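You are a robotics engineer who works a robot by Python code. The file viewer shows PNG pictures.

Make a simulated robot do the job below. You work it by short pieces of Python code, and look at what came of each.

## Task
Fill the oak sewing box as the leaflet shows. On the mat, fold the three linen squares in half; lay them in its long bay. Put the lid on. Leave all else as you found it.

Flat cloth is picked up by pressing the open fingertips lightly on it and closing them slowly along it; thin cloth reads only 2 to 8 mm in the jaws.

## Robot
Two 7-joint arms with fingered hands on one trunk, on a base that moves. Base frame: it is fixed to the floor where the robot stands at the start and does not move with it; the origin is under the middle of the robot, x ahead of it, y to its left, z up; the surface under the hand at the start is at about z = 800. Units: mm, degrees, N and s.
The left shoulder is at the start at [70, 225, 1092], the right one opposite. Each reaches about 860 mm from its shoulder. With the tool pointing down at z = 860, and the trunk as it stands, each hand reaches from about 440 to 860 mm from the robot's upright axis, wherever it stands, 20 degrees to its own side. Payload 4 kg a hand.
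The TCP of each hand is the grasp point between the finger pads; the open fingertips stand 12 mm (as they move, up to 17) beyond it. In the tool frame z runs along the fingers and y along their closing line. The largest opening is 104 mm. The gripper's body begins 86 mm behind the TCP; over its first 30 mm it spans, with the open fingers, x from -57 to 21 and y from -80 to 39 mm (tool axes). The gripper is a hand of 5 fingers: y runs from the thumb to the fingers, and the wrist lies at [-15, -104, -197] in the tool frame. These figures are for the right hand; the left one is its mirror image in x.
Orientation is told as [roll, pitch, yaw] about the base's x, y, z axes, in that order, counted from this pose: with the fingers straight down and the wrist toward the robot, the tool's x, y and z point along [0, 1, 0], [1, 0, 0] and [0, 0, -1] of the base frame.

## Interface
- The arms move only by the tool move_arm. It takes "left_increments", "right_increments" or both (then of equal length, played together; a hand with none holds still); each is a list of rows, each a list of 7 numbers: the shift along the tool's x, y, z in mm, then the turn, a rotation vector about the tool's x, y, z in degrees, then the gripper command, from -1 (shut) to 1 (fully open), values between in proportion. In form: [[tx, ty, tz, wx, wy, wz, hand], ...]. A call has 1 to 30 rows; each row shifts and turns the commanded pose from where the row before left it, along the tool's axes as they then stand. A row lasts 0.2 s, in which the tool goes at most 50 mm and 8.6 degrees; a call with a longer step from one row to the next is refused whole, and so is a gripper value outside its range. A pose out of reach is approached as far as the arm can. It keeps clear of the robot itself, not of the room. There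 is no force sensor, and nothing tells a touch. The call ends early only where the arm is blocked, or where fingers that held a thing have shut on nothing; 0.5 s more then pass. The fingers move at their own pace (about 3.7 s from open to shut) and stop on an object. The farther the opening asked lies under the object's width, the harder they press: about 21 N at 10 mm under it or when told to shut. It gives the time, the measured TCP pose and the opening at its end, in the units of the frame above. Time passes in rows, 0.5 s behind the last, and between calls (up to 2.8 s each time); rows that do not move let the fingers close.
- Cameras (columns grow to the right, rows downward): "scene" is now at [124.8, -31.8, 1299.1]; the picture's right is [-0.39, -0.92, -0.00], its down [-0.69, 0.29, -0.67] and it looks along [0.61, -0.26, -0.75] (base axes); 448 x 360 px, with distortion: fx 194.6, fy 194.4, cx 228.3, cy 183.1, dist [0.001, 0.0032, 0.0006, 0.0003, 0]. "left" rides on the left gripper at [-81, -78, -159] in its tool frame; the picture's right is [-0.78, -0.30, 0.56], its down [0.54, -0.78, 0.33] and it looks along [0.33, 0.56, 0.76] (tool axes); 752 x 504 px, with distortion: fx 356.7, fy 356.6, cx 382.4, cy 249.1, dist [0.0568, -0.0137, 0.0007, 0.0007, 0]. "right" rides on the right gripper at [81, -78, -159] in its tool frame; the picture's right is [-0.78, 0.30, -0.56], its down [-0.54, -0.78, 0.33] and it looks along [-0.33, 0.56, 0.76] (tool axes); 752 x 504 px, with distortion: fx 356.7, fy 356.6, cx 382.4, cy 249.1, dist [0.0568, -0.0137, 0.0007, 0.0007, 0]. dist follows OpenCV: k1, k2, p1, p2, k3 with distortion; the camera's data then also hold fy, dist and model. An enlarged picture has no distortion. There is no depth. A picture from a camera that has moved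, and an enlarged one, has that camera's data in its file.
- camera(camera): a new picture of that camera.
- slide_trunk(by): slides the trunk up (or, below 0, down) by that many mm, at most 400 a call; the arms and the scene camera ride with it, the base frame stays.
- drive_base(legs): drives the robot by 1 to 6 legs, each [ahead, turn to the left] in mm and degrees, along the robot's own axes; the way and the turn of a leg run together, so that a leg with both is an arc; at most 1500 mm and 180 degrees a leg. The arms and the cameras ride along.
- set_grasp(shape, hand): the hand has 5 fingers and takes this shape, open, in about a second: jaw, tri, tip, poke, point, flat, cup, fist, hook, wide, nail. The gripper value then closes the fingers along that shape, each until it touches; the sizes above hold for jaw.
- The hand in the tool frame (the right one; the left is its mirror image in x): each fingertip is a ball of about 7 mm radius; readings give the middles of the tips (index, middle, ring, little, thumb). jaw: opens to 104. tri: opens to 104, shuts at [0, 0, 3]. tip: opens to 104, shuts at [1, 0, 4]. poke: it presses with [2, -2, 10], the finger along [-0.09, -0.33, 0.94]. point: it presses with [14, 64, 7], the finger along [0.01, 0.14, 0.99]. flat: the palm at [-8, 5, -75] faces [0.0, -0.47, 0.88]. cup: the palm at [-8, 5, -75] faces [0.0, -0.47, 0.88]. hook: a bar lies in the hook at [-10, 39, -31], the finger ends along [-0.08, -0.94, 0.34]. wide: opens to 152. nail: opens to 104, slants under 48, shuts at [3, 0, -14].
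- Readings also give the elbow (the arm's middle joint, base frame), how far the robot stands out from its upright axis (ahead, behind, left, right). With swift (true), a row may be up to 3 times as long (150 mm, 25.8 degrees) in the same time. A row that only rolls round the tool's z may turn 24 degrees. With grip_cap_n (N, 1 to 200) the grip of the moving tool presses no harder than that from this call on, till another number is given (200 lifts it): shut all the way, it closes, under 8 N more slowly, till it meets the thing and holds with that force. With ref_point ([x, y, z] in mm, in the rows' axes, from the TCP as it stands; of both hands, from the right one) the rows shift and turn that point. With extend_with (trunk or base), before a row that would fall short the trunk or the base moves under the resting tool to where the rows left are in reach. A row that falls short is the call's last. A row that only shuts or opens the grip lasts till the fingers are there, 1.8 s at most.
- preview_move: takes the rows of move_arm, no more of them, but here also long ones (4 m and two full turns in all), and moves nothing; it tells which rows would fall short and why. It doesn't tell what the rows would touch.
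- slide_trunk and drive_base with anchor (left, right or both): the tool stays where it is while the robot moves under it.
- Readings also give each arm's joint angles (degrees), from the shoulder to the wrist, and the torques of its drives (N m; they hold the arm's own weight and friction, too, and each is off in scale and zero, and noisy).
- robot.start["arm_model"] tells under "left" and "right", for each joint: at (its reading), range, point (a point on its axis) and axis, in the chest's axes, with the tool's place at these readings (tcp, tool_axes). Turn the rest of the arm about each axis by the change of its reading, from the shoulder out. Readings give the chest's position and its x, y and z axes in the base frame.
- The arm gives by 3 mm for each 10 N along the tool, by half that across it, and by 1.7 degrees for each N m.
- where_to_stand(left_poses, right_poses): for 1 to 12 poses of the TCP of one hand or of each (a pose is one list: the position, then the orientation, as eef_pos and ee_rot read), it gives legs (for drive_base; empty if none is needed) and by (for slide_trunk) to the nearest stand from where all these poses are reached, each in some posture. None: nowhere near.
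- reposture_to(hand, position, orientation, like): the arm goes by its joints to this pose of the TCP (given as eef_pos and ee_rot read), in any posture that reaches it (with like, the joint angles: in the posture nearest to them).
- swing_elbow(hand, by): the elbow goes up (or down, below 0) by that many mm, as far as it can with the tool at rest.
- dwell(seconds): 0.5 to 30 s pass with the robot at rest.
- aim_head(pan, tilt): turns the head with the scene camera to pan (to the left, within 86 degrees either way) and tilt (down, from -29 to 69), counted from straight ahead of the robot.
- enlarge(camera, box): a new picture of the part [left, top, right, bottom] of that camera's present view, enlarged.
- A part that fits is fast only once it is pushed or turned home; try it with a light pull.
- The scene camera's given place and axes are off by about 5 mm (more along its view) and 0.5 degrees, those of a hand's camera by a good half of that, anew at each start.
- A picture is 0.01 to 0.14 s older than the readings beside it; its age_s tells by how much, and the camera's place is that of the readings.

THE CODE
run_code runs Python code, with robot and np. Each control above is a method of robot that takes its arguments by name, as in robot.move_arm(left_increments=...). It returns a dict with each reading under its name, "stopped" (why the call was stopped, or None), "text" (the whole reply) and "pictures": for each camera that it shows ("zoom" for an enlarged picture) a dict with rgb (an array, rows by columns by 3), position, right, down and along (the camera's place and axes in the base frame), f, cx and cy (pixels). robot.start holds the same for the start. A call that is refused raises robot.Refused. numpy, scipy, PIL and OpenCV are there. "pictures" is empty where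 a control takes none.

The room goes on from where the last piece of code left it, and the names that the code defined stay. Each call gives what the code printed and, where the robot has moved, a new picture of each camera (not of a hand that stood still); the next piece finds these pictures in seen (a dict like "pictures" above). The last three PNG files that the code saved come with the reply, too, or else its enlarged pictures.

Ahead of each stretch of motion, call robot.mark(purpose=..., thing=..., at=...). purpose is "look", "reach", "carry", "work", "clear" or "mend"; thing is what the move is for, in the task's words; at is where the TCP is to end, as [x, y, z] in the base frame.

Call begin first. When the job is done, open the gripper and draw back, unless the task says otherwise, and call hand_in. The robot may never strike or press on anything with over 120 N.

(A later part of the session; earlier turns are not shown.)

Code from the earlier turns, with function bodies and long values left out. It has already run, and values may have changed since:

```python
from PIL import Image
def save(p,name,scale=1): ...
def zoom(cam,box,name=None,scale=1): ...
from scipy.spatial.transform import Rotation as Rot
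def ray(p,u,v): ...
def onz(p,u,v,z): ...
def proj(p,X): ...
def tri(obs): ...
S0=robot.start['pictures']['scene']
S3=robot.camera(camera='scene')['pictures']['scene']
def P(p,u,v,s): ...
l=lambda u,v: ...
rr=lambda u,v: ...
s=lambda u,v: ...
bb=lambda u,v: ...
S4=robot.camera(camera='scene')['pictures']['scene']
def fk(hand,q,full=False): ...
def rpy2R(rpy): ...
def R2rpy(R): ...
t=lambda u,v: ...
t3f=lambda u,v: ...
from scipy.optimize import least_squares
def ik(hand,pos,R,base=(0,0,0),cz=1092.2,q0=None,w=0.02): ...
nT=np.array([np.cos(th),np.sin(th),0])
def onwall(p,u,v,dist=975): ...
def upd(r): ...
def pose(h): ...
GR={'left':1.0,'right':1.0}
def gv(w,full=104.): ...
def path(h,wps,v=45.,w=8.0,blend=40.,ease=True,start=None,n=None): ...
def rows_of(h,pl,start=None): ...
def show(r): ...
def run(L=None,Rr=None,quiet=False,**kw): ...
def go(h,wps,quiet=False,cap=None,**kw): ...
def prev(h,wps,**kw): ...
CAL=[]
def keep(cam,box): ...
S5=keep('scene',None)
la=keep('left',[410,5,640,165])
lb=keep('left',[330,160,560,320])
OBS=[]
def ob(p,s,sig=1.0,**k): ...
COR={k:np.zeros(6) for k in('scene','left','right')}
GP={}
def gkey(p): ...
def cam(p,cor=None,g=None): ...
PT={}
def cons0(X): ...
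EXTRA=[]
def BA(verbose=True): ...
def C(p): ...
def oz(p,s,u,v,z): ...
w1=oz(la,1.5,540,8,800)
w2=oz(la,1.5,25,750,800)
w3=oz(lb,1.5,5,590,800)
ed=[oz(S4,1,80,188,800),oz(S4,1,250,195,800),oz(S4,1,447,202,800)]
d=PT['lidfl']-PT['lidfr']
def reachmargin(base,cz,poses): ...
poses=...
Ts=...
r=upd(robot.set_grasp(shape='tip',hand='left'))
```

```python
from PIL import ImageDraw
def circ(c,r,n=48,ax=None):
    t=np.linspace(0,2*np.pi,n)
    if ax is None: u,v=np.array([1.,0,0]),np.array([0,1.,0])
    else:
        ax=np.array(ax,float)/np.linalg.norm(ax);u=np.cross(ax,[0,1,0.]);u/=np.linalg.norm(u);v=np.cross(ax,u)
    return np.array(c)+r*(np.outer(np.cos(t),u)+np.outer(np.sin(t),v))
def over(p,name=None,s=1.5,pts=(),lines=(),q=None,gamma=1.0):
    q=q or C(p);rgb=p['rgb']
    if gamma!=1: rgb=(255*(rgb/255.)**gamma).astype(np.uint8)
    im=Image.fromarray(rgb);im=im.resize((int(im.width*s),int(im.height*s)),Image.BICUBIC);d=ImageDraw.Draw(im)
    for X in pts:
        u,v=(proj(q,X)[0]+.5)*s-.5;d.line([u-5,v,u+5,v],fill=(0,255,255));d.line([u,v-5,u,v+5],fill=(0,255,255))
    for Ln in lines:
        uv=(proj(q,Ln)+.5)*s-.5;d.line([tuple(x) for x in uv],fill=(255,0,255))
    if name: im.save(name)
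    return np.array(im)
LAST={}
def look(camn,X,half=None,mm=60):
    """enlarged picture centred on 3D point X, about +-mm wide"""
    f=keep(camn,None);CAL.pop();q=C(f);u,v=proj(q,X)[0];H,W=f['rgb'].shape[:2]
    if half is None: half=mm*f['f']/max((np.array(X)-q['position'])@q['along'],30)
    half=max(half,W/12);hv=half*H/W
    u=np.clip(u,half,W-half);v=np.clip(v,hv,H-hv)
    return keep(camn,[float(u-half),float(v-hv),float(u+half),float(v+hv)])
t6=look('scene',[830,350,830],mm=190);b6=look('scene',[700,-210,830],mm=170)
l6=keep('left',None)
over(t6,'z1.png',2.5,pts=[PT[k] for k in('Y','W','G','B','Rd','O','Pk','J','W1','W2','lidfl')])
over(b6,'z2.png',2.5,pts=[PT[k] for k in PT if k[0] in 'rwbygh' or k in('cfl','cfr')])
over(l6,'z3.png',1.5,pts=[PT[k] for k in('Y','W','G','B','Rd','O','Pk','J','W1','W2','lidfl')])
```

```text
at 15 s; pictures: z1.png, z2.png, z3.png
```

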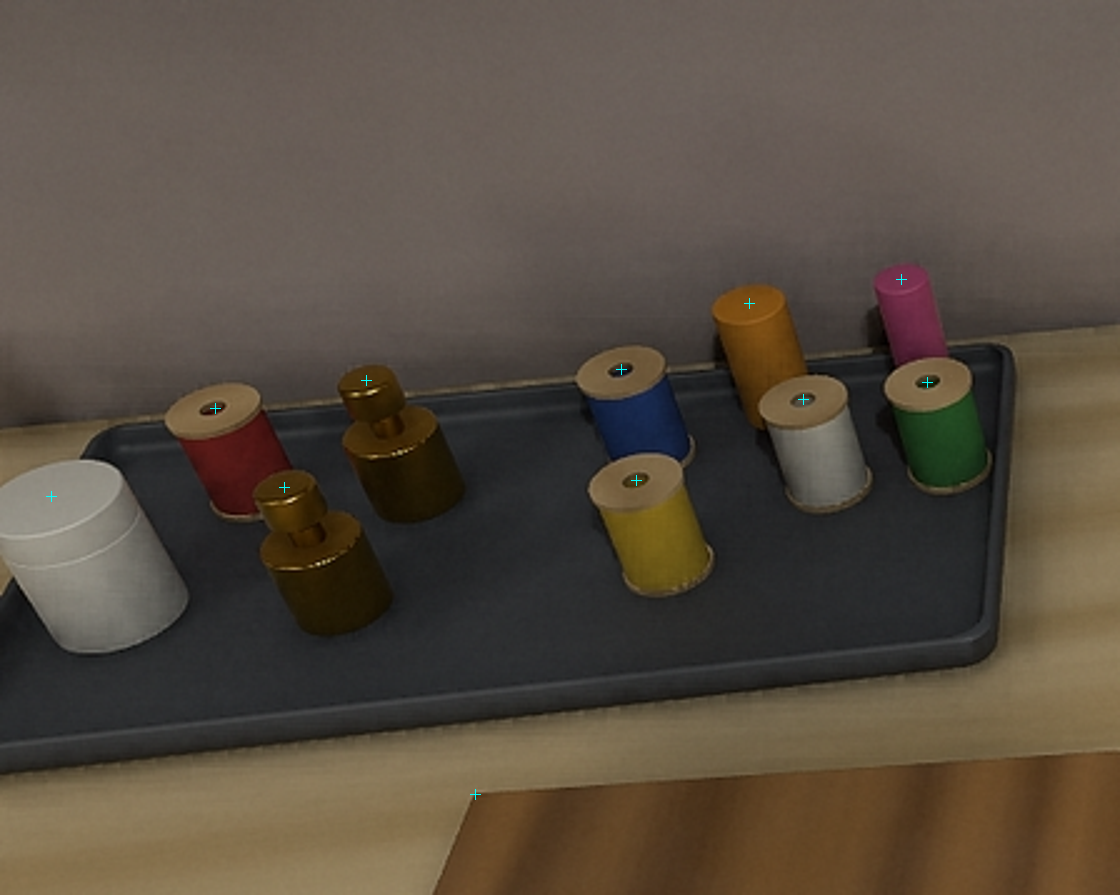

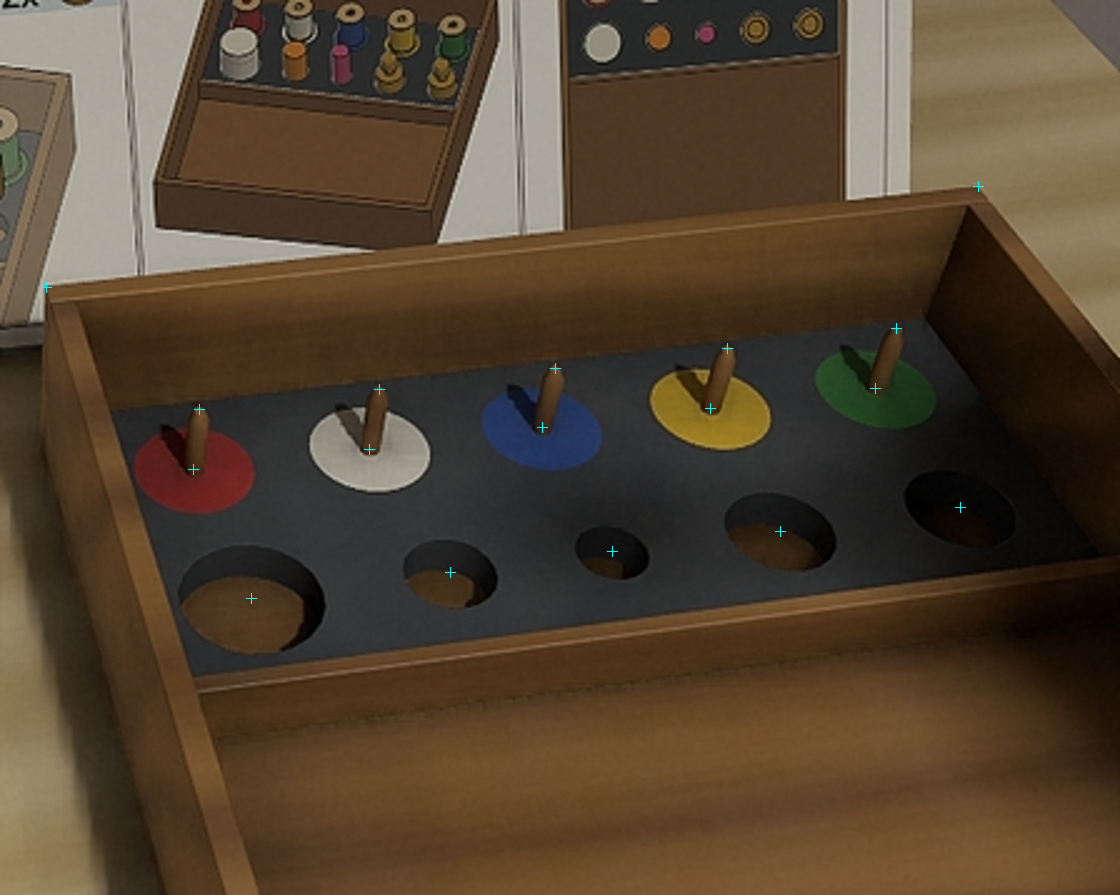

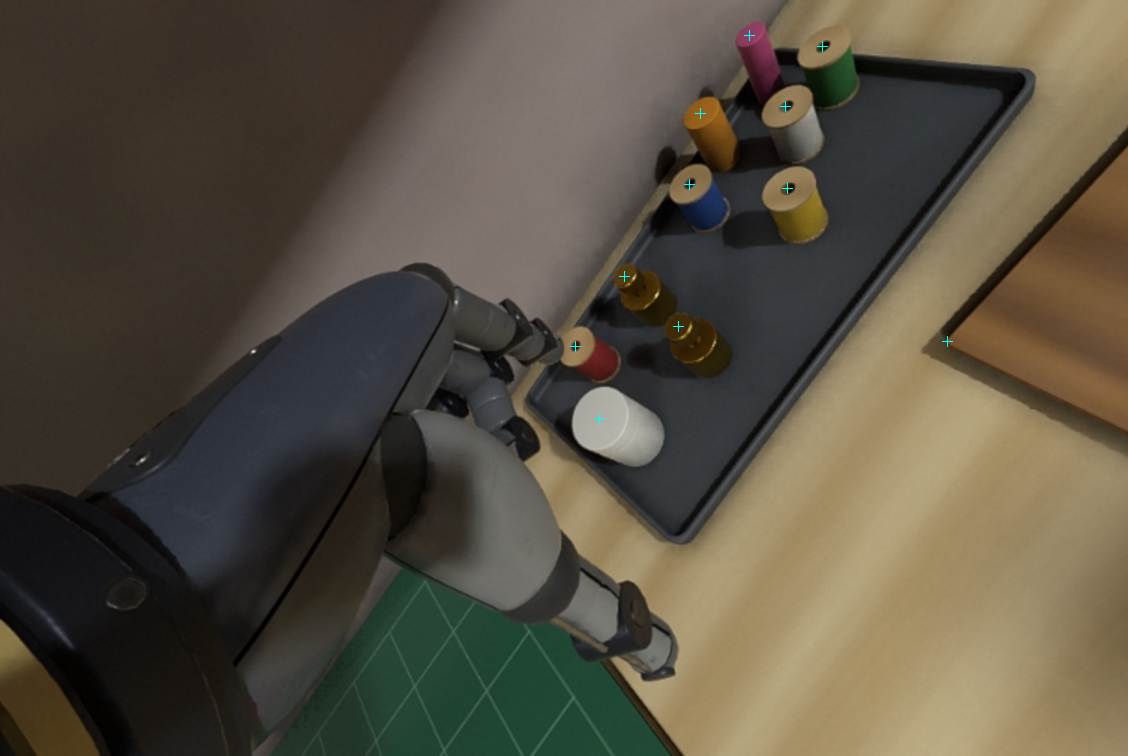

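```python
ob(t6,2.5,Y=(636,481),W=(803,400),G=(928,383),B=(621,371),Rd=(213,409),lidfl=(475,795))
ob(b6,2.5,rt=(199,409),wt=(379,389),bt=(555,369),yt=(727,349),gt=(896,329),rb=(194,470),wb=(369,449),bb=(542,428),yb=(710,409),gb=(875,388),h1=(251,599),h2=(450,574),h3=(612,553),h4=(780,532),h5=(960,509),cfl=(47,287),cfr=(978,187))
robot.mark(purpose="reach", thing="yellow spool", at=[798,309.5,868])
GR['left']=gv(46)
r=go('left',[([790,320,915],[0,0,0]),([798.3,309.5,868],[0,0,0])],v=28)
print(r['left_fingertips'])
y1=look('left',[810,300,850],mm=85);ys=look('scene',[798,310,880],mm=120)
over(y1,'z1.png',1.5,pts=[PT[k] for k in('Y','W','G','B','O','Pk')]+[pose('left')[0]+pose('left')[1]@np.array(x) for x in r['left_fingertips']])
over(ys,'z2.png',2.5,pts=[pose('left')[0]+pose('left')[1]@np.array(x) for x in r['left_fingertips']])
```

```text
t 17.5 stopped=None
 left [798.3, 309.8, 868.3] [-0.1, 0.0, 0.0] w=46.4 q=[46.0, 74.4, -39.2, 85.7, 61.9, -63.7, 28.6] elbow=[407.0, 441.0, 1033.0]
 right [466.4, -394.9, 1033.4] [-0.2, 0.3, 0.1] w=103.7 q=[-21.9, 130.1, 32.4, 118.2, 105.2, -44.3, 33.1] elbow=[76.0, -514.0, 1290.0]
 base [80.6, -14.0, -19.9] chest [79.2, -13.9, 1091.2]
[[-1.6, 29.6, 3.9], [7.7, -4.4, -47.5], [25.5, -6.8, -54.7], [36.0, -7.6, -61.9], [0.4, -31.0, 3.4]]
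at 18 s; pictures: scene, left, z1.png, z2.png
```

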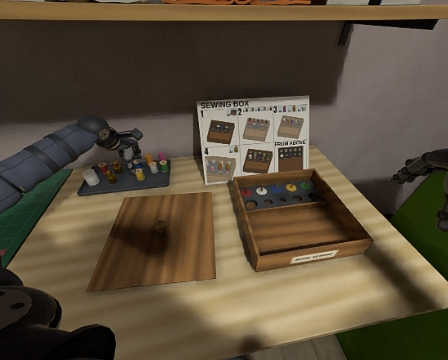

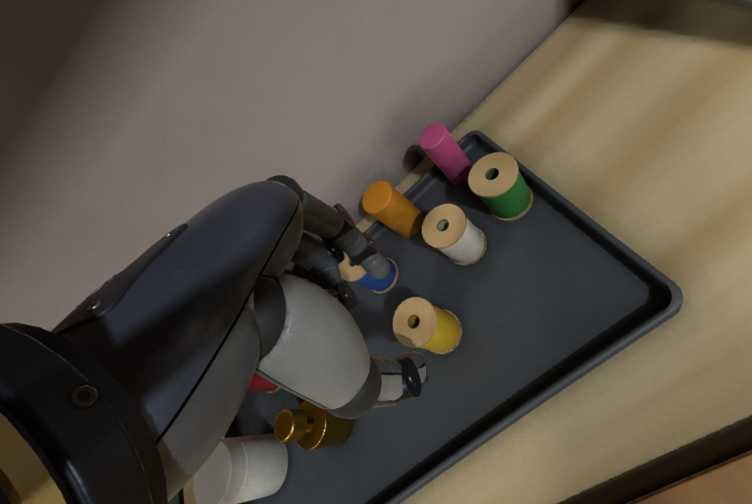

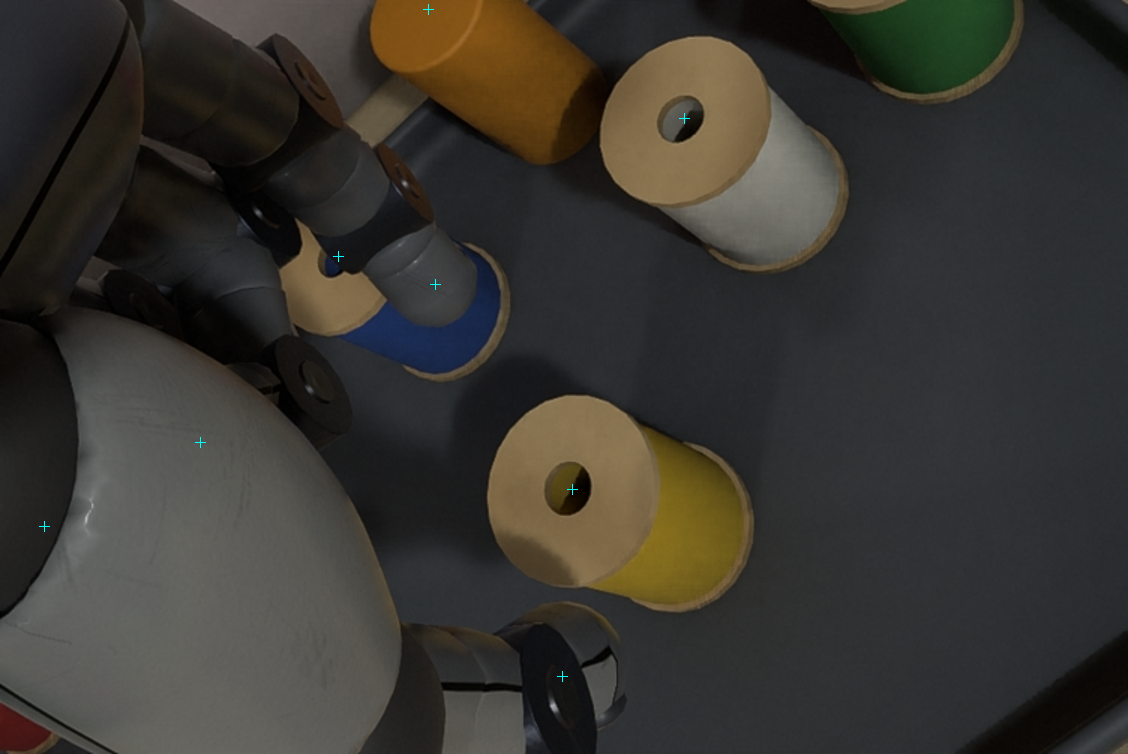

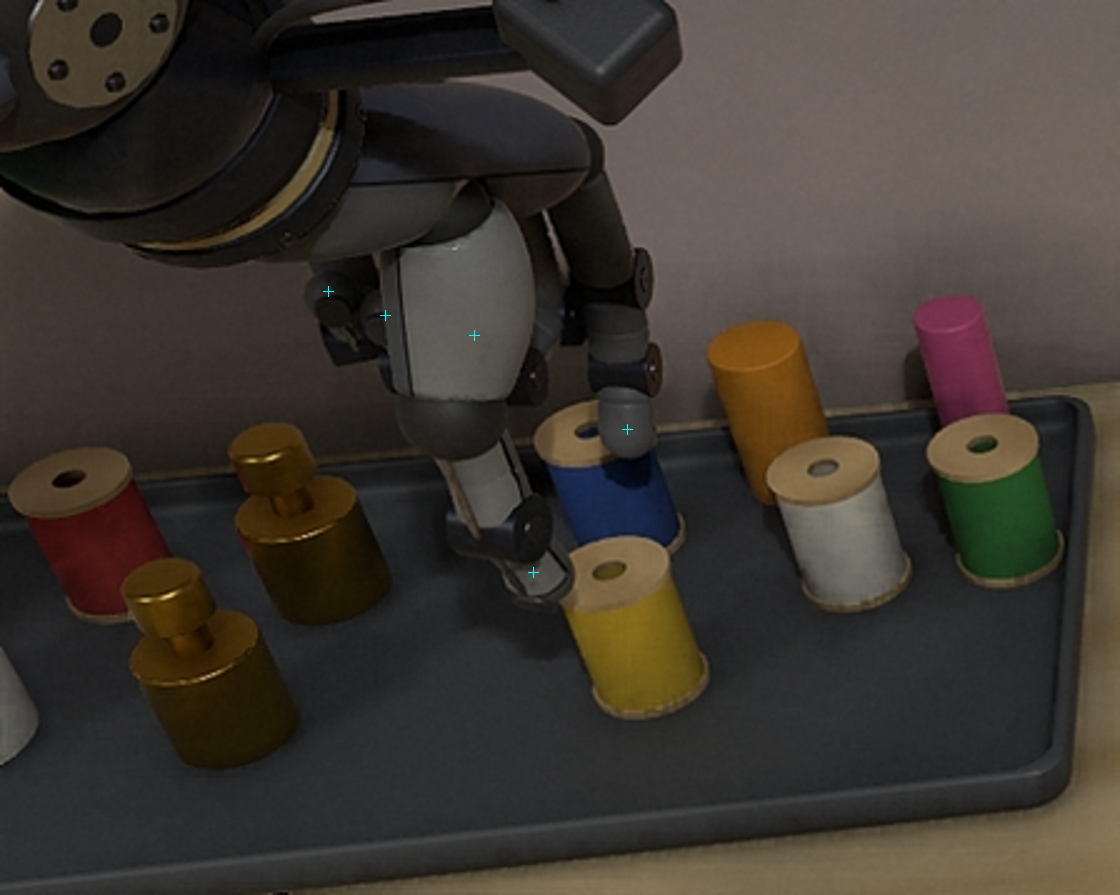

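```python
y2=look('left',[870,255,840],mm=70);over(y2,'z1.png',1.5,pts=[PT[k] for k in('Y','W','G','B','O','Pk')])
ob(y1,1.5,2.0,Y=(568,488),W=(681,119));ob(ys,2.5,Y=(609,570),W=(823,468),G=(983,445),Rd=(68,479))
def tool(X,h='left'): p,R=pose(h);return R.T@(np.array(X)-p)
def T2(*o):
    return tri([(C(p),(u+.5)/s-.5,(v+.5)/s-.5) for p,s,u,v in o])
for n,a_,b_ in [('tip',(432,281),(627,431)),('DIP',(404,184),(653,369)),('PIP',(311,87),(644,279)),('thumbIP',(564,697),(533,528)),('midDIP',(316,381),(534,377))]:
    X,e=T2((y1,1.5,*a_),(ys,2.5,*b_));print(n,tool(X),e)
z=PT['Y'][2]
pp=np.array([oz(y1,1.5,*uv,z) for uv in[(488,497),(575,395),(655,485),(570,586),(510,430),(515,562)]]);c0=oz(y1,1.5,568,488,z);print(np.linalg.norm(pp-c0,axis=1))
pp=np.array([oz(y1,1.5,*uv,z) for uv in[(545,489),(570,461),(591,487),(567,515)]]);print(np.linalg.norm(pp-c0,axis=1))
over(y1,'z2.png',1.5,lines=[circ(c0,14.5),circ(c0-[0,0,36],14.5),circ(c0-[0,0,38],14.5),circ(c0,4)])
```

```text
tip [-0.2 31.9  6. ] [0.0, 0.0]
DIP [-8.4 39.3 -8.3] [0.2, 0.2]
PIP [-13.   41.3 -34.3] [0.3, 0.3]
thumbIP [ -8.4 -38.6 -16.1] [0.0, 0.0]
midDIP [  3.4   6.3 -28.3] [0.2, 0.2]
[14.4 14.4 14.6 14.6 14.6 14.1]
[4.1 4.1 4.  4.1]
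at 18 s; pictures: z1.png, z2.png
```

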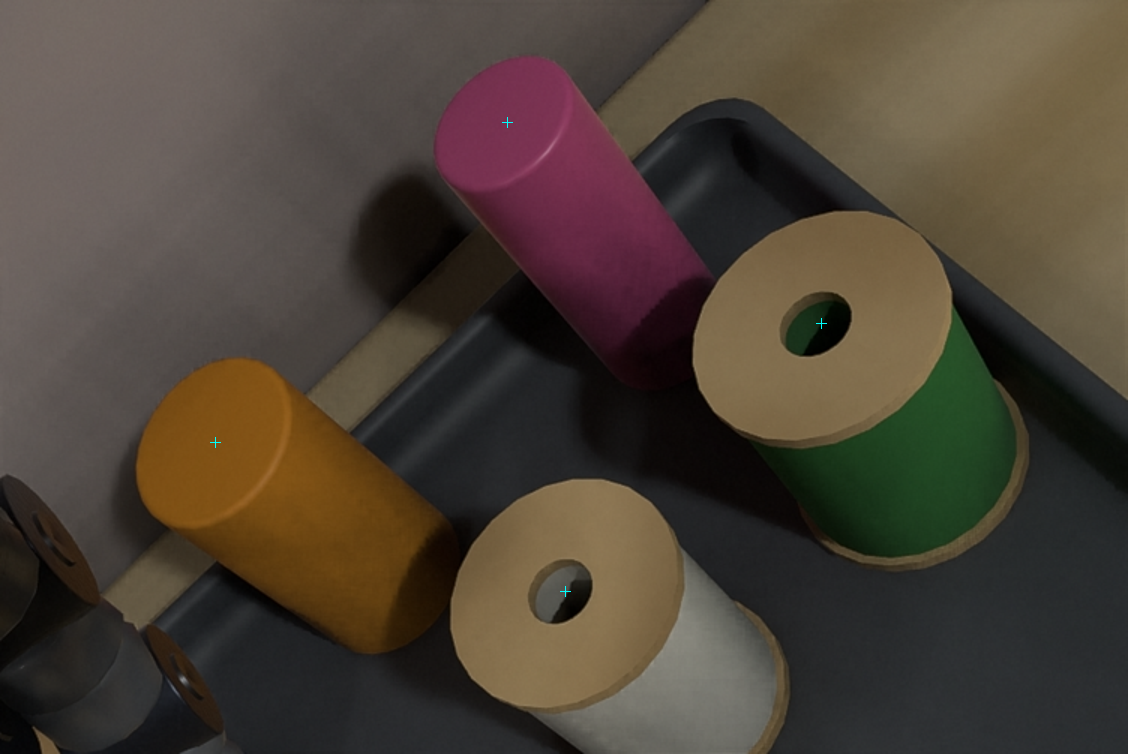

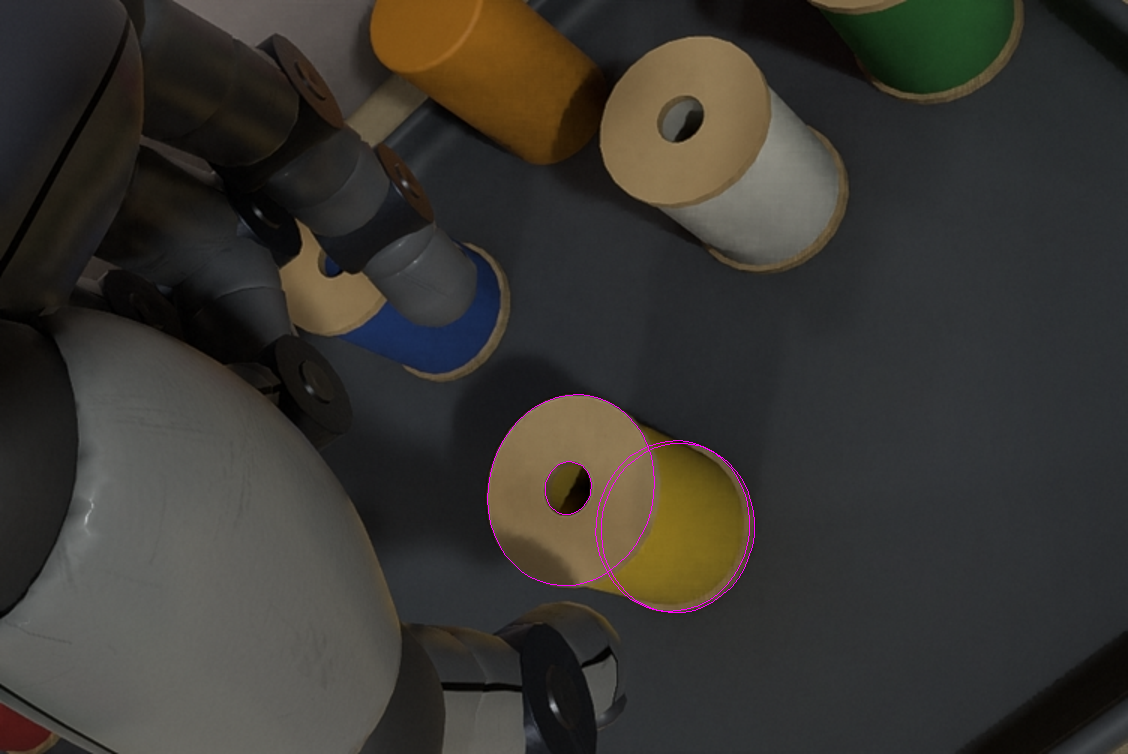

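```python
ob(y2,1.5,2.0,G=(816,324),W=(560,591),O=(214,443),Pk=(503,124))
ob(y1,1.5,4.0,tip1=(432,281));ob(ys,2.5,2.0,tip1=(627,431))
_p,_R=pose('left');TIP1=_p+_R@np.array([-1.3,30.0,3.7])
EXTRA.append(lambda X,cor,G,k=gkey(y1):(X['tip1']-TIP1-G[k][:3])/0.6)
BA()
```

```text
cost 43.101814758132306 231
scene [1.32, 4.38, -0.37, 0.15, 0.21, -0.21] [0.92, 0.87, 1.07, 0.08, 0.07, 0.07]
left [-1.13, 1.85, 1.79, -0.15, -0.05, 0.4] [0.88, 0.87, 1.41, 0.16, 0.17, 0.13]
right [-0.49, -0.48, -3.97, 0.09, 0.11, 0.13] [1.61, 1.54, 1.81, 0.19, 0.19, 0.15]
('left', np.int64(347), np.int64(-15), np.int64(736)) [0.14, 0.26, -0.15, 0.05, 0.01, -0.08]
('left', np.int64(396), np.int64(274), np.int64(746)) [-0.02, 0.16, 0.09, -0.01, 0.04, 0.04]
('left', np.int64(480), np.int64(152), np.int64(685)) [-0.09, -0.24, -0.01, -0.0, -0.02, -0.0]
('right', np.int64(258), np.int64(-209), np.int64(795)) [-0.03, 0.07, 0.05, -0.0, -0.03, -0.02]
('scene', np.int64(71), np.int64(8), np.int64(849)) [-0.03, -0.03, -0.04, 0.02, 0.0, -0.02]
('scene', np.int64(82), np.int64(28), np.int64(869)) [-0.05, -0.01, 0.05, 0.01, -0.0, 0.01]
('scene', np.int64(88), np.int64(20), np.int64(872)) [-0.01, -0.07, -0.02, -0.04, 0.03, 0.02]
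('scene', np.int64(90), np.int64(-15), np.int64(874)) [0.07, 0.01, 0.0, -0.01, -0.02, -0.0]
('scene', np.int64(142), np.int64(-21), np.int64(872)) [0.03, 0.03, 0.01, -0.01, -0.01, -0.01]
B [860.1 336.  841.8] [1.2 0.9 1.3]
G [853.7 227.7 841.7] [1.2 0.8 1.3]
J [772.9 481.6 854. ] [1.4 1.1 1.8]
O [886.6 297.1 851.5] [1.3 0.9 1.4]
Pk [894.2 243.9 857.2] [1.3 0.9 1.4]
Rd [836.7 466.2 841.8] [1.3 1.  1.3]
W [842.9 267.7 841.8] [1.2 0.9 1.3]
W1 [777.4 410.  854.6] [1.2 0.9 1.5]
W2 [835.5 409.2 854.6] [1.4 0.9 1.5]
Y [798.1 309.6 841.8] [1.1 0.9 1.3]
bb [ 716.8 -208.8  823. ] [1.6 0.9 1.6]
bt [ 716.9 -208.7  848.1] [1.6 0.9 1.6]
cfl [728.2 -52.9 870.4] [1.7 0.8 1.7]
cfr [ 779.5 -352.2  870.5] [2.1 1.3 1.7]
gb [ 735.7 -319.   823. ] [1.7 1.1 1.6]
gt [ 735.7 -318.8  848.1] [1.7 1.1 1.6]
h1 [ 644.8 -111.5  823.2] [1.4 0.8 1.6]
h2 [ 655.3 -170.5  822.9] [1.5 0.9 1.6]
h3 [ 663.9 -219.7  822.9] [1.5 0.9 1.6]
h4 [ 672.4 -271.8  822.9] [1.6 1.  1.6]
h5 [ 682.4 -328.9  823. ] [1.6 1.2 1.6]
knob [549.8 161.7 840.2] [1.2 0.9 1.6]
leaf [763.5  43.3 811.9] [2.2 0.9 2.2]
lidfl [684.  327.4 811.9] [1.1 0.9 1.3]
lidfr [714.8  25.4 811.9] [1.3 0.8 1.4]
lidnl [382.1 296.6 811.9] [1.  1.  1.4]
lidnr [412.2  -5.3 811.8] [1.  0.8 1.4]
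rb [697.9 -98.5 823. ] [1.5 0.8 1.6]
rt [697.9 -98.5 848.2] [1.5 0.8 1.6]
tip1 [828.3 308.3 864.6] [0.7 0.7 0.8]
wb [ 707.2 -153.6  823. ] [1.6 0.8 1.6]
wt [ 707.3 -153.5  848.2] [1.6 0.8 1.5]
yb [ 726.1 -263.7  823. ] [1.7 1.  1.6]
yt [ 726.1 -263.6  848.2] [1.7 1.  1.6]
  res lidfr ('left', np.int64(347), np.int64(-15), np.int64(736)) [ 2.  -0.5]
  res leaf ('left', np.int64(347), np.int64(-15), np.int64(736)) [ 1.5 -0.1]
at 18 s; pictures: none, as the robot has not moved
```

```python
PINCH=np.array([-0.6,-0.4,3.6])
def tcp_for(Xtop,depth,yaw,R=None):
    R=rpy2R([0,0,yaw]) if R is None else R
    return np.array(Xtop)-[0,0,depth]-R@PINCH
def hold(h,g,n=1,**kw):
    rows=[[0,0,0,0,0,0,g]]*n
    return run(rows,None,**kw) if h=='left' else run(None,rows,**kw)
g0=tcp_for(PT['Y'],7.5,0);print(g0)
robot.mark(purpose="reach", thing="yellow spool", at=g0.tolist())
rows=rows_of('left',path('left',[(g0,[0,0,0])],v=12))
rows+=[[0,0,0,0,0,0,gv(46)],[0,0,0,0,0,0,-1]]
r=run(rows,grip_cap_n=8);print(r['left_fingertips'])
y3=look('left',g0-[0,0,12],mm=50);y3s=look('scene',g0,mm=70)
X=PT['Y'];ln=[circ(X,14.5),circ(X-[0,0,37.3],14.5),circ(X,4.05)]
over(y3,'z1.png',1.5,lines=ln);over(y3s,'z2.png',2,lines=ln)
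```

```text
[798.5 310.2 837.9]
t 20.6 stopped=None
 left [798.6, 310.3, 837.9] [-0.1, 0.1, 0.0] w=25.1 q=[42.7, 73.9, -40.1, 84.9, 60.7, -59.5, 29.7] elbow=[406.0, 440.0, 1025.0]
 right [466.5, -394.9, 1033.4] [-0.2, 0.3, 0.1] w=103.7 q=[-21.9, 130.1, 32.4, 118.2, 105.2, -44.3, 33.1] elbow=[76.0, -514.0, 1290.0]
 base [80.6, -14.0, -19.9] chest [79.3, -13.9, 1091.2]
[[-0.4, 18.8, 3.6], [8.9, -4.0, -52.9], [24.3, -7.0, -60.6], [36.8, -7.4, -65.7], [-0.2, -19.9, 2.2]]
at 21 s; pictures: scene, left, z1.png, z2.png
```

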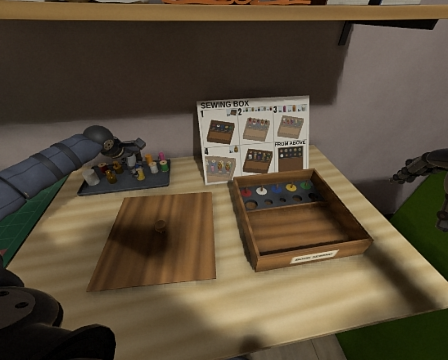

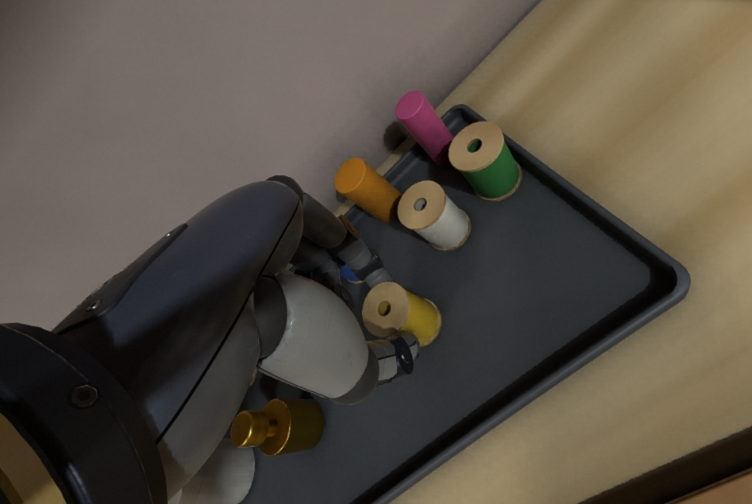

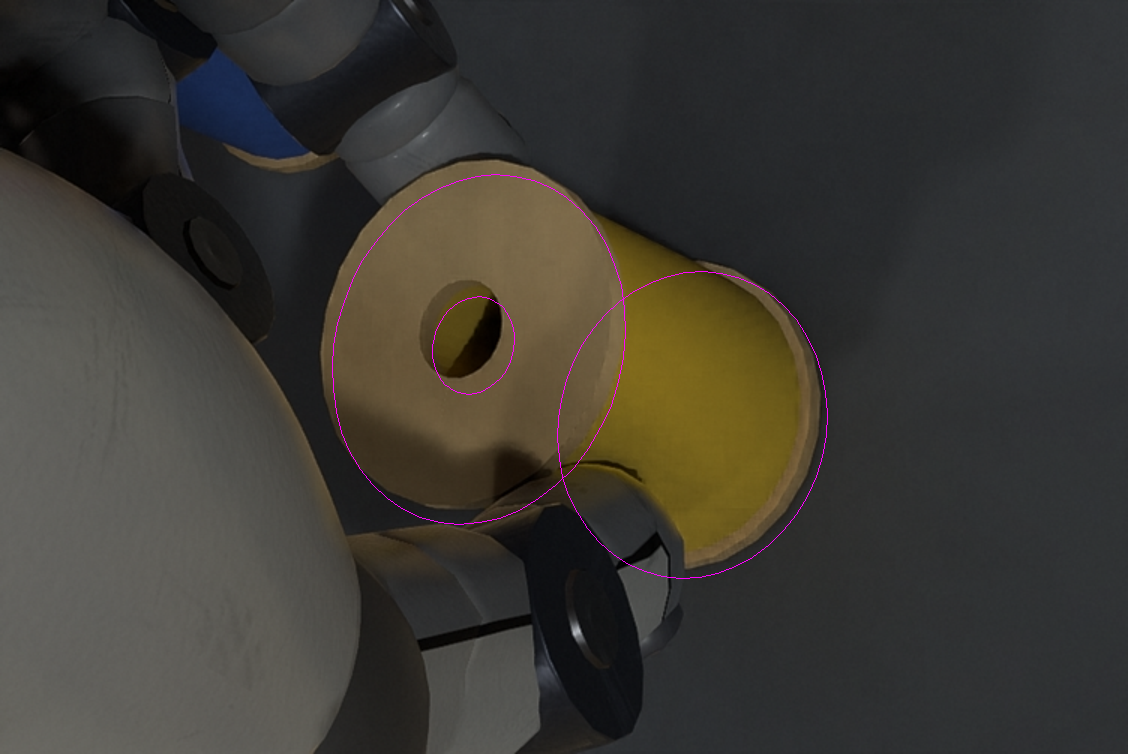

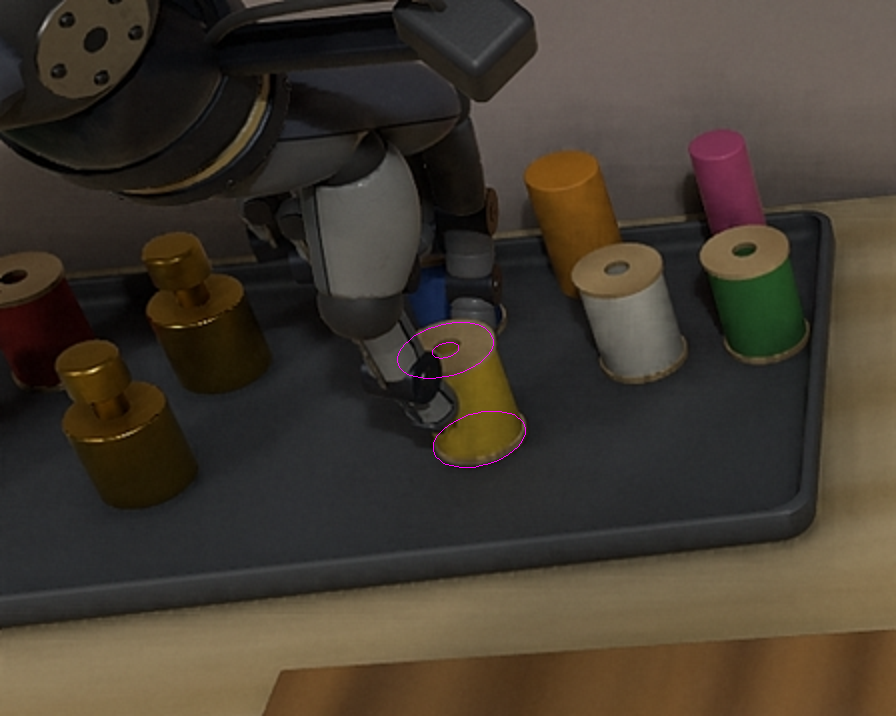

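```python
yawP=-50
hv=tcp_for(PT['yt']+[0,0,6+37.3],7.5,yawP);print(hv)
wps=[(g0+[-3,0,80],[0,0,0]),([690,90,935],[0,0,-22]),(hv+[-4,10,40],[0,0,yawP]),(hv,[0,0,yawP])]
prev('left',wps,v=40)
robot.mark(purpose="carry", thing="yellow spool", at=hv.tolist())
r=go('left',wps,v=40)
h1l=look('left',PT['yt']+[0,0,15],mm=55);h1r=look('right',PT['yt']+[0,0,15],mm=70);h1s=look('scene',PT['yt']+[0,0,15],mm=70)
X=PT['yt']+[0,0,6+37.3];ln=[circ(X,14.5),circ(X-[0,0,37.3],14.5),circ(X,4.05),circ(PT['yb'],18)]
over(h1l,'z1.png',1.5,lines=ln,pts=[PT['yt'],PT['yb']]);over(h1r,'z2.png',1.5,lines=ln,pts=[PT['yt'],PT['yb']]);over(h1s,'z3.png',2,lines=ln,pts=[PT['yt'],PT['yb']])
```

```text
[ 726.8 -263.5  887.6]
20 every row is in reach
left fingertips at the last pose, as now bent (base frame): [[739.0, -279.0, 882.0], [731.0, -255.0, 939.0], [742.0, -243.0, 947.0], [750.0, -236.0, 952.0], [714.0, -249.0, 884.0]]
t 25.1 stopped=None
 left [726.9, -264.0, 885.9] [0.3, 0.2, -49.9] w=24.0 q=[73.4, 7.9, -58.8, 62.3, 50.9, -70.6, 15.9] elbow=[531.0, 91.0, 1007.0]
 right [466.5, -395.1, 1033.2] [-0.2, 0.3, 0.1] w=103.7 q=[-21.9, 130.1, 32.4, 118.2, 105.1, -44.3, 33.2] elbow=[76.0, -514.0, 1290.0]
 base [80.6, -14.0, -19.9] chest [79.2, -14.3, 1091.4]
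at 25 s; pictures: scene, left, z1.png, z2.png, z3.png
```

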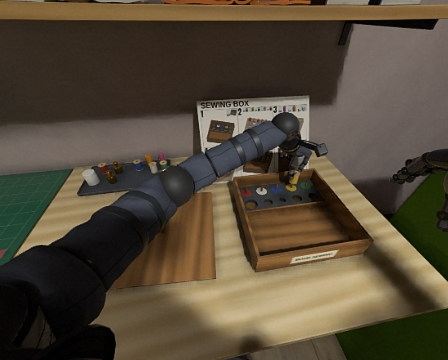

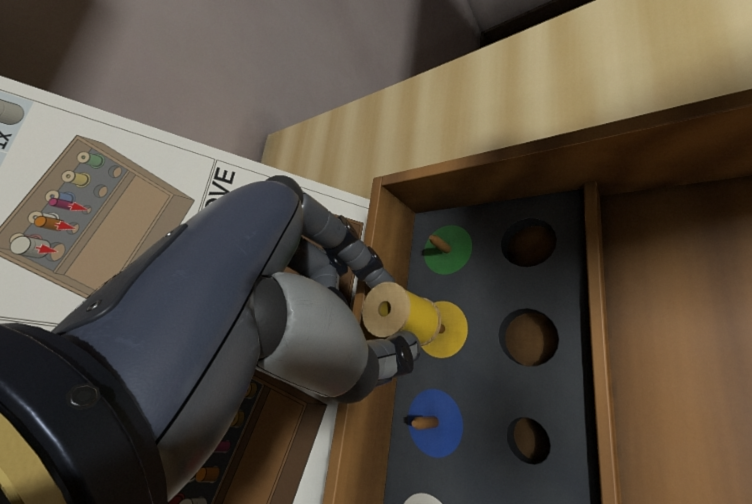

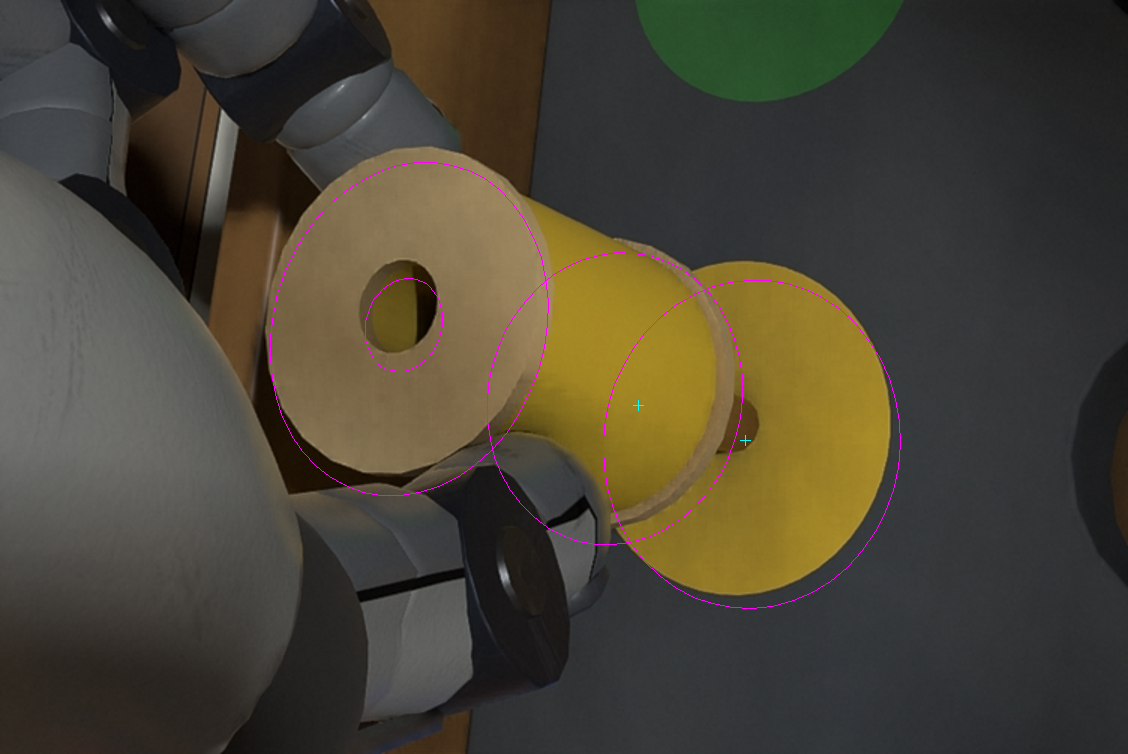

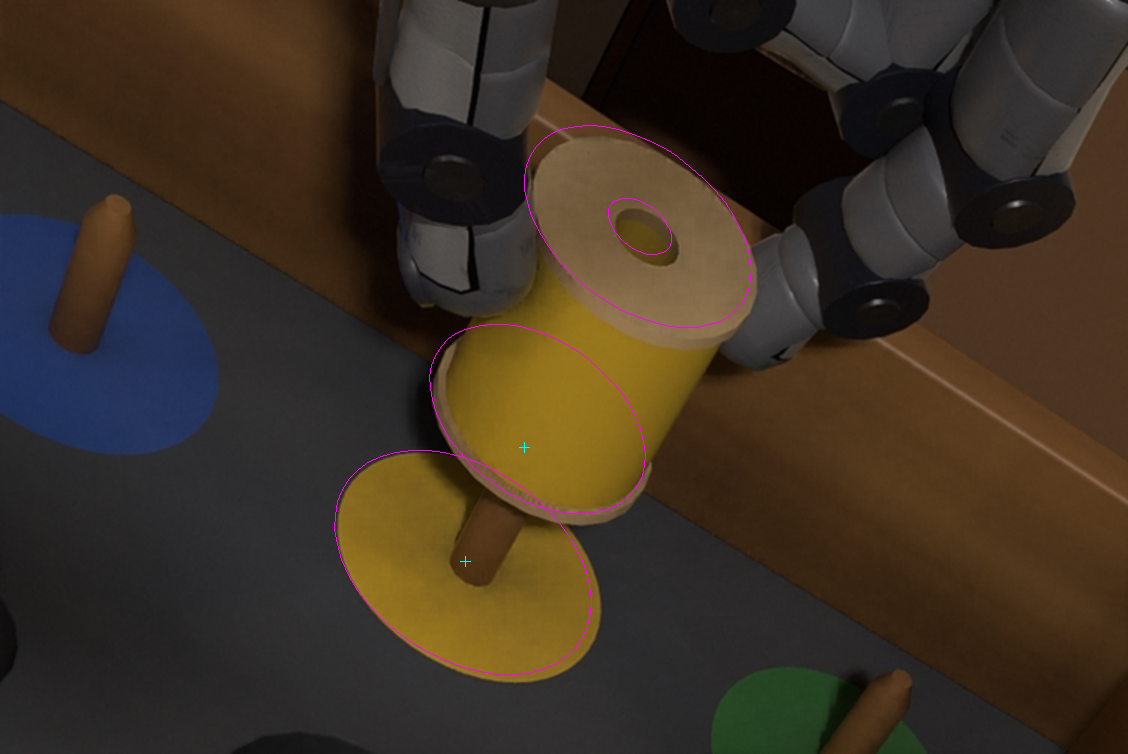

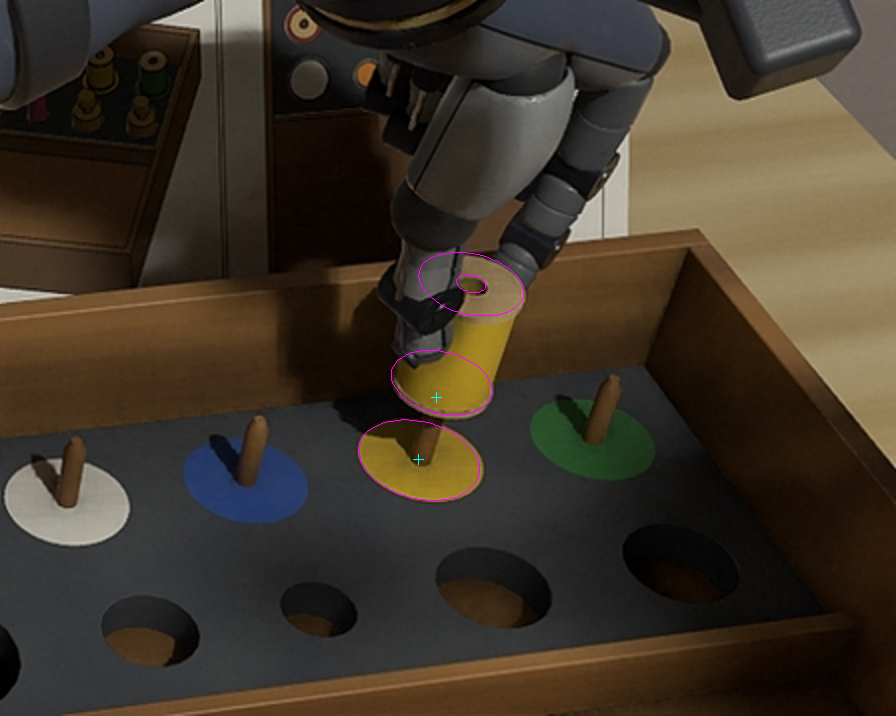

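```python
from scipy.ndimage import map_coordinates,gaussian_filter
def prep(p):
    if 'sm' not in p: p['sm']=np.stack([gaussian_filter(np.sqrt(p['rgb'][...,k].astype(float)*255),1.0) for k in range(3)],-1)
    return p['sm']
def edges(p,uv,nrm,k):
    im=prep(p);H,W=im.shape[:2];s=np.arange(-k,k+.01,.25)
    P_=uv[:,None,:]+s[None,:,None]*nrm[:,None,:]
    v=np.stack([map_coordinates(im[...,c],[P_[...,1],P_[...,0]],order=1,mode='nearest') for c in range(3)],-1)
    g=np.linalg.norm(v[:,4:]-v[:,:-4],axis=-1);ss=s[2:-2]
    gw=g*np.exp(-.5*(ss/(k*.9))**2);i=gw.argmax(1);gm=g[np.arange(len(i)),i]
    ok=(uv[:,0]>3)&(uv[:,0]<W-4)&(uv[:,1]>3)&(uv[:,1]<H-4)&(gm>2.0)&(i>0)&(i<len(ss)-1)
    return uv+ss[i][:,None]*nrm,ok
def curve_n(uv):
    t=np.gradient(uv,axis=0);t/=np.linalg.norm(t,axis=1)[:,None]+1e-9;return np.stack([t[:,1],-t[:,0]],1)
def fitmodel(views,model,x0,prior=None,ks=(14,8,4,3,3)):
    """views: [(pic,camera)], model(x,q)-> list of 3D polylines"""
    x=np.array(x0,float)
    for k in ks:
        D=[]
        for p,q in views:
            for j,Ln in enumerate(model(x,q,x)):
                uv=proj(q,Ln);n=curve_n(uv);e,ok=edges(p,uv,n,k);D.append((q,j,e,n,ok))
        xr=x.copy()
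        def f(y):
            r=[];cache={}
            for q,j,e,n,ok in D:
                if id(q) not in cache: cache[id(q)]=model(y,q,xr)
                r+=list(((proj(q,cache[id(q)][j])-e)*n).sum(1)[ok])
            if prior: r+=list(prior(y))
            return np.array(r)
        s=least_squares(f,x,loss='cauchy',f_scale=max(0.6,k/5));x=s.x
    return x,float(np.mean(np.abs(s.fun)<1.0))
def arc(c,r,ax,q,part,n=60,cref=None):
    ax=ax/np.linalg.norm(ax);w=np.array(q['position'])-(c if cref is None else cref);u=w-(w@ax)*ax;u/=np.linalg.norm(u);v=np.cross(ax,u)
    t={'all':np.linspace(-np.pi,np.pi,n),'near':np.linspace(-1.5,1.5,n//2),'far':np.linspace(1.65,2*np.pi-1.65,n//2)}[part]
    return c+r*(np.outer(np.cos(t),u)+np.outer(np.sin(t),v))
def sides(c,r,ax,q,h0,h1,n=14):
    ax=ax/np.linalg.norm(ax);w=np.array(q['position'])-c;u=w-(w@ax)*ax;d=np.linalg.norm(u);u/=d;v=np.cross(ax,u);a=np.arccos(r/d)
    return [c+r*(np.cos(a)*u+sg*np.sin(a)*v)+np.outer(np.linspace(h0,h1,n),ax) for sg in(1,-1)]
UP=np.array([0,0,1.])
def axis_of(x): a=np.array([x[3]/57.3,x[4]/57.3,1.]);return a/np.linalg.norm(a)
HS=37.3
def spool(x,q,xr=None):
    b=np.array(x[:3]);a=axis_of(x);t=b+HS*a
    return [arc(t,14.5,a,q,'far'),arc(t,4.05,a,q,'all',40),arc(b,14.5,a,q,'near',80)]+sides(b,13.4,a,q,8,24)
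def fitdisc(p,X,r,q=None,ks=(14,8,4,3)):
    q=q or C(p);z=X[2]
    x,g=fitmodel([(p,q)],lambda x,q,xr:[circ([x[0],x[1],z],x[2],80)],[X[0],X[1],r],prior=lambda x:[(x[2]-r)*2],ks=ks)
    return np.array([x[0],x[1],z]),x[2],g
def autoob(p,items,sig=1.0,add=True):
    q=C(p);H,W=p['rgb'].shape[:2];ln=[]
    for n,r in items:
        u,v=proj(q,PT[n])[0]
        if not(0<u<W and 0<v<H): continue
        X,rr_,g=fitdisc(p,PT[n],r,q);print(n,X-PT[n],round(rr_,2),round(g,2));ln.append(circ(X,rr_))
        if add and g>0.45: u,v=proj(q,X)[0];OBS.append((n,p,u,v,sig))
    return ln
h1w=look('left',[700,-265,823],mm=150);h1rw=look('right',[700,-230,823],mm=170)
RH=dict(h1=22.5,h2=14,h3=11,h4=17,h5=17)
items=[(k+'b',18) for k in 'rwbyg']+list(RH.items())
over(h1w,'z1.png',1.5,lines=autoob(h1w,items,add=False));over(h1rw,'z2.png',1.5,lines=autoob(h1rw,items,add=False))
```

```text
bb [ 2.  -1.3  0. ] 18.54 0.99
yb [ 2.2 -1.5  0. ] 18.56 0.91
gb [ 1.9 -1.4  0. ] 18.53 0.99
h3 [ 1.9 -1.4  0. ] 10.65 1.0
h4 [ 2.3 -1.4  0. ] 16.11 0.99
h5 [ 1.9 -1.2  0. ] 16.04 0.99
rb [ 0.  -0.5  0. ] 18.54 0.98
wb [ 0.2 -0.6  0. ] 18.55 0.96
bb [-0.2 -0.6  0. ] 18.52 0.97
yb [-0.1 -0.8  0. ] 18.53 0.93
gb [-0.3 -0.7  0. ] 18.48 0.95
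h1 [ 0.4 -0.9  0. ] 20.88 0.98
h2 [-0.  -0.6  0. ] 13.63 1.0
h3 [-0.3 -0.7  0. ] 10.68 1.0
h4 [ 0.1 -0.8  0. ] 16.14 0.99
h5 [-0.2 -0.7  0. ] 16.09 0.99
at 25 s; pictures: z1.png, z2.png
```

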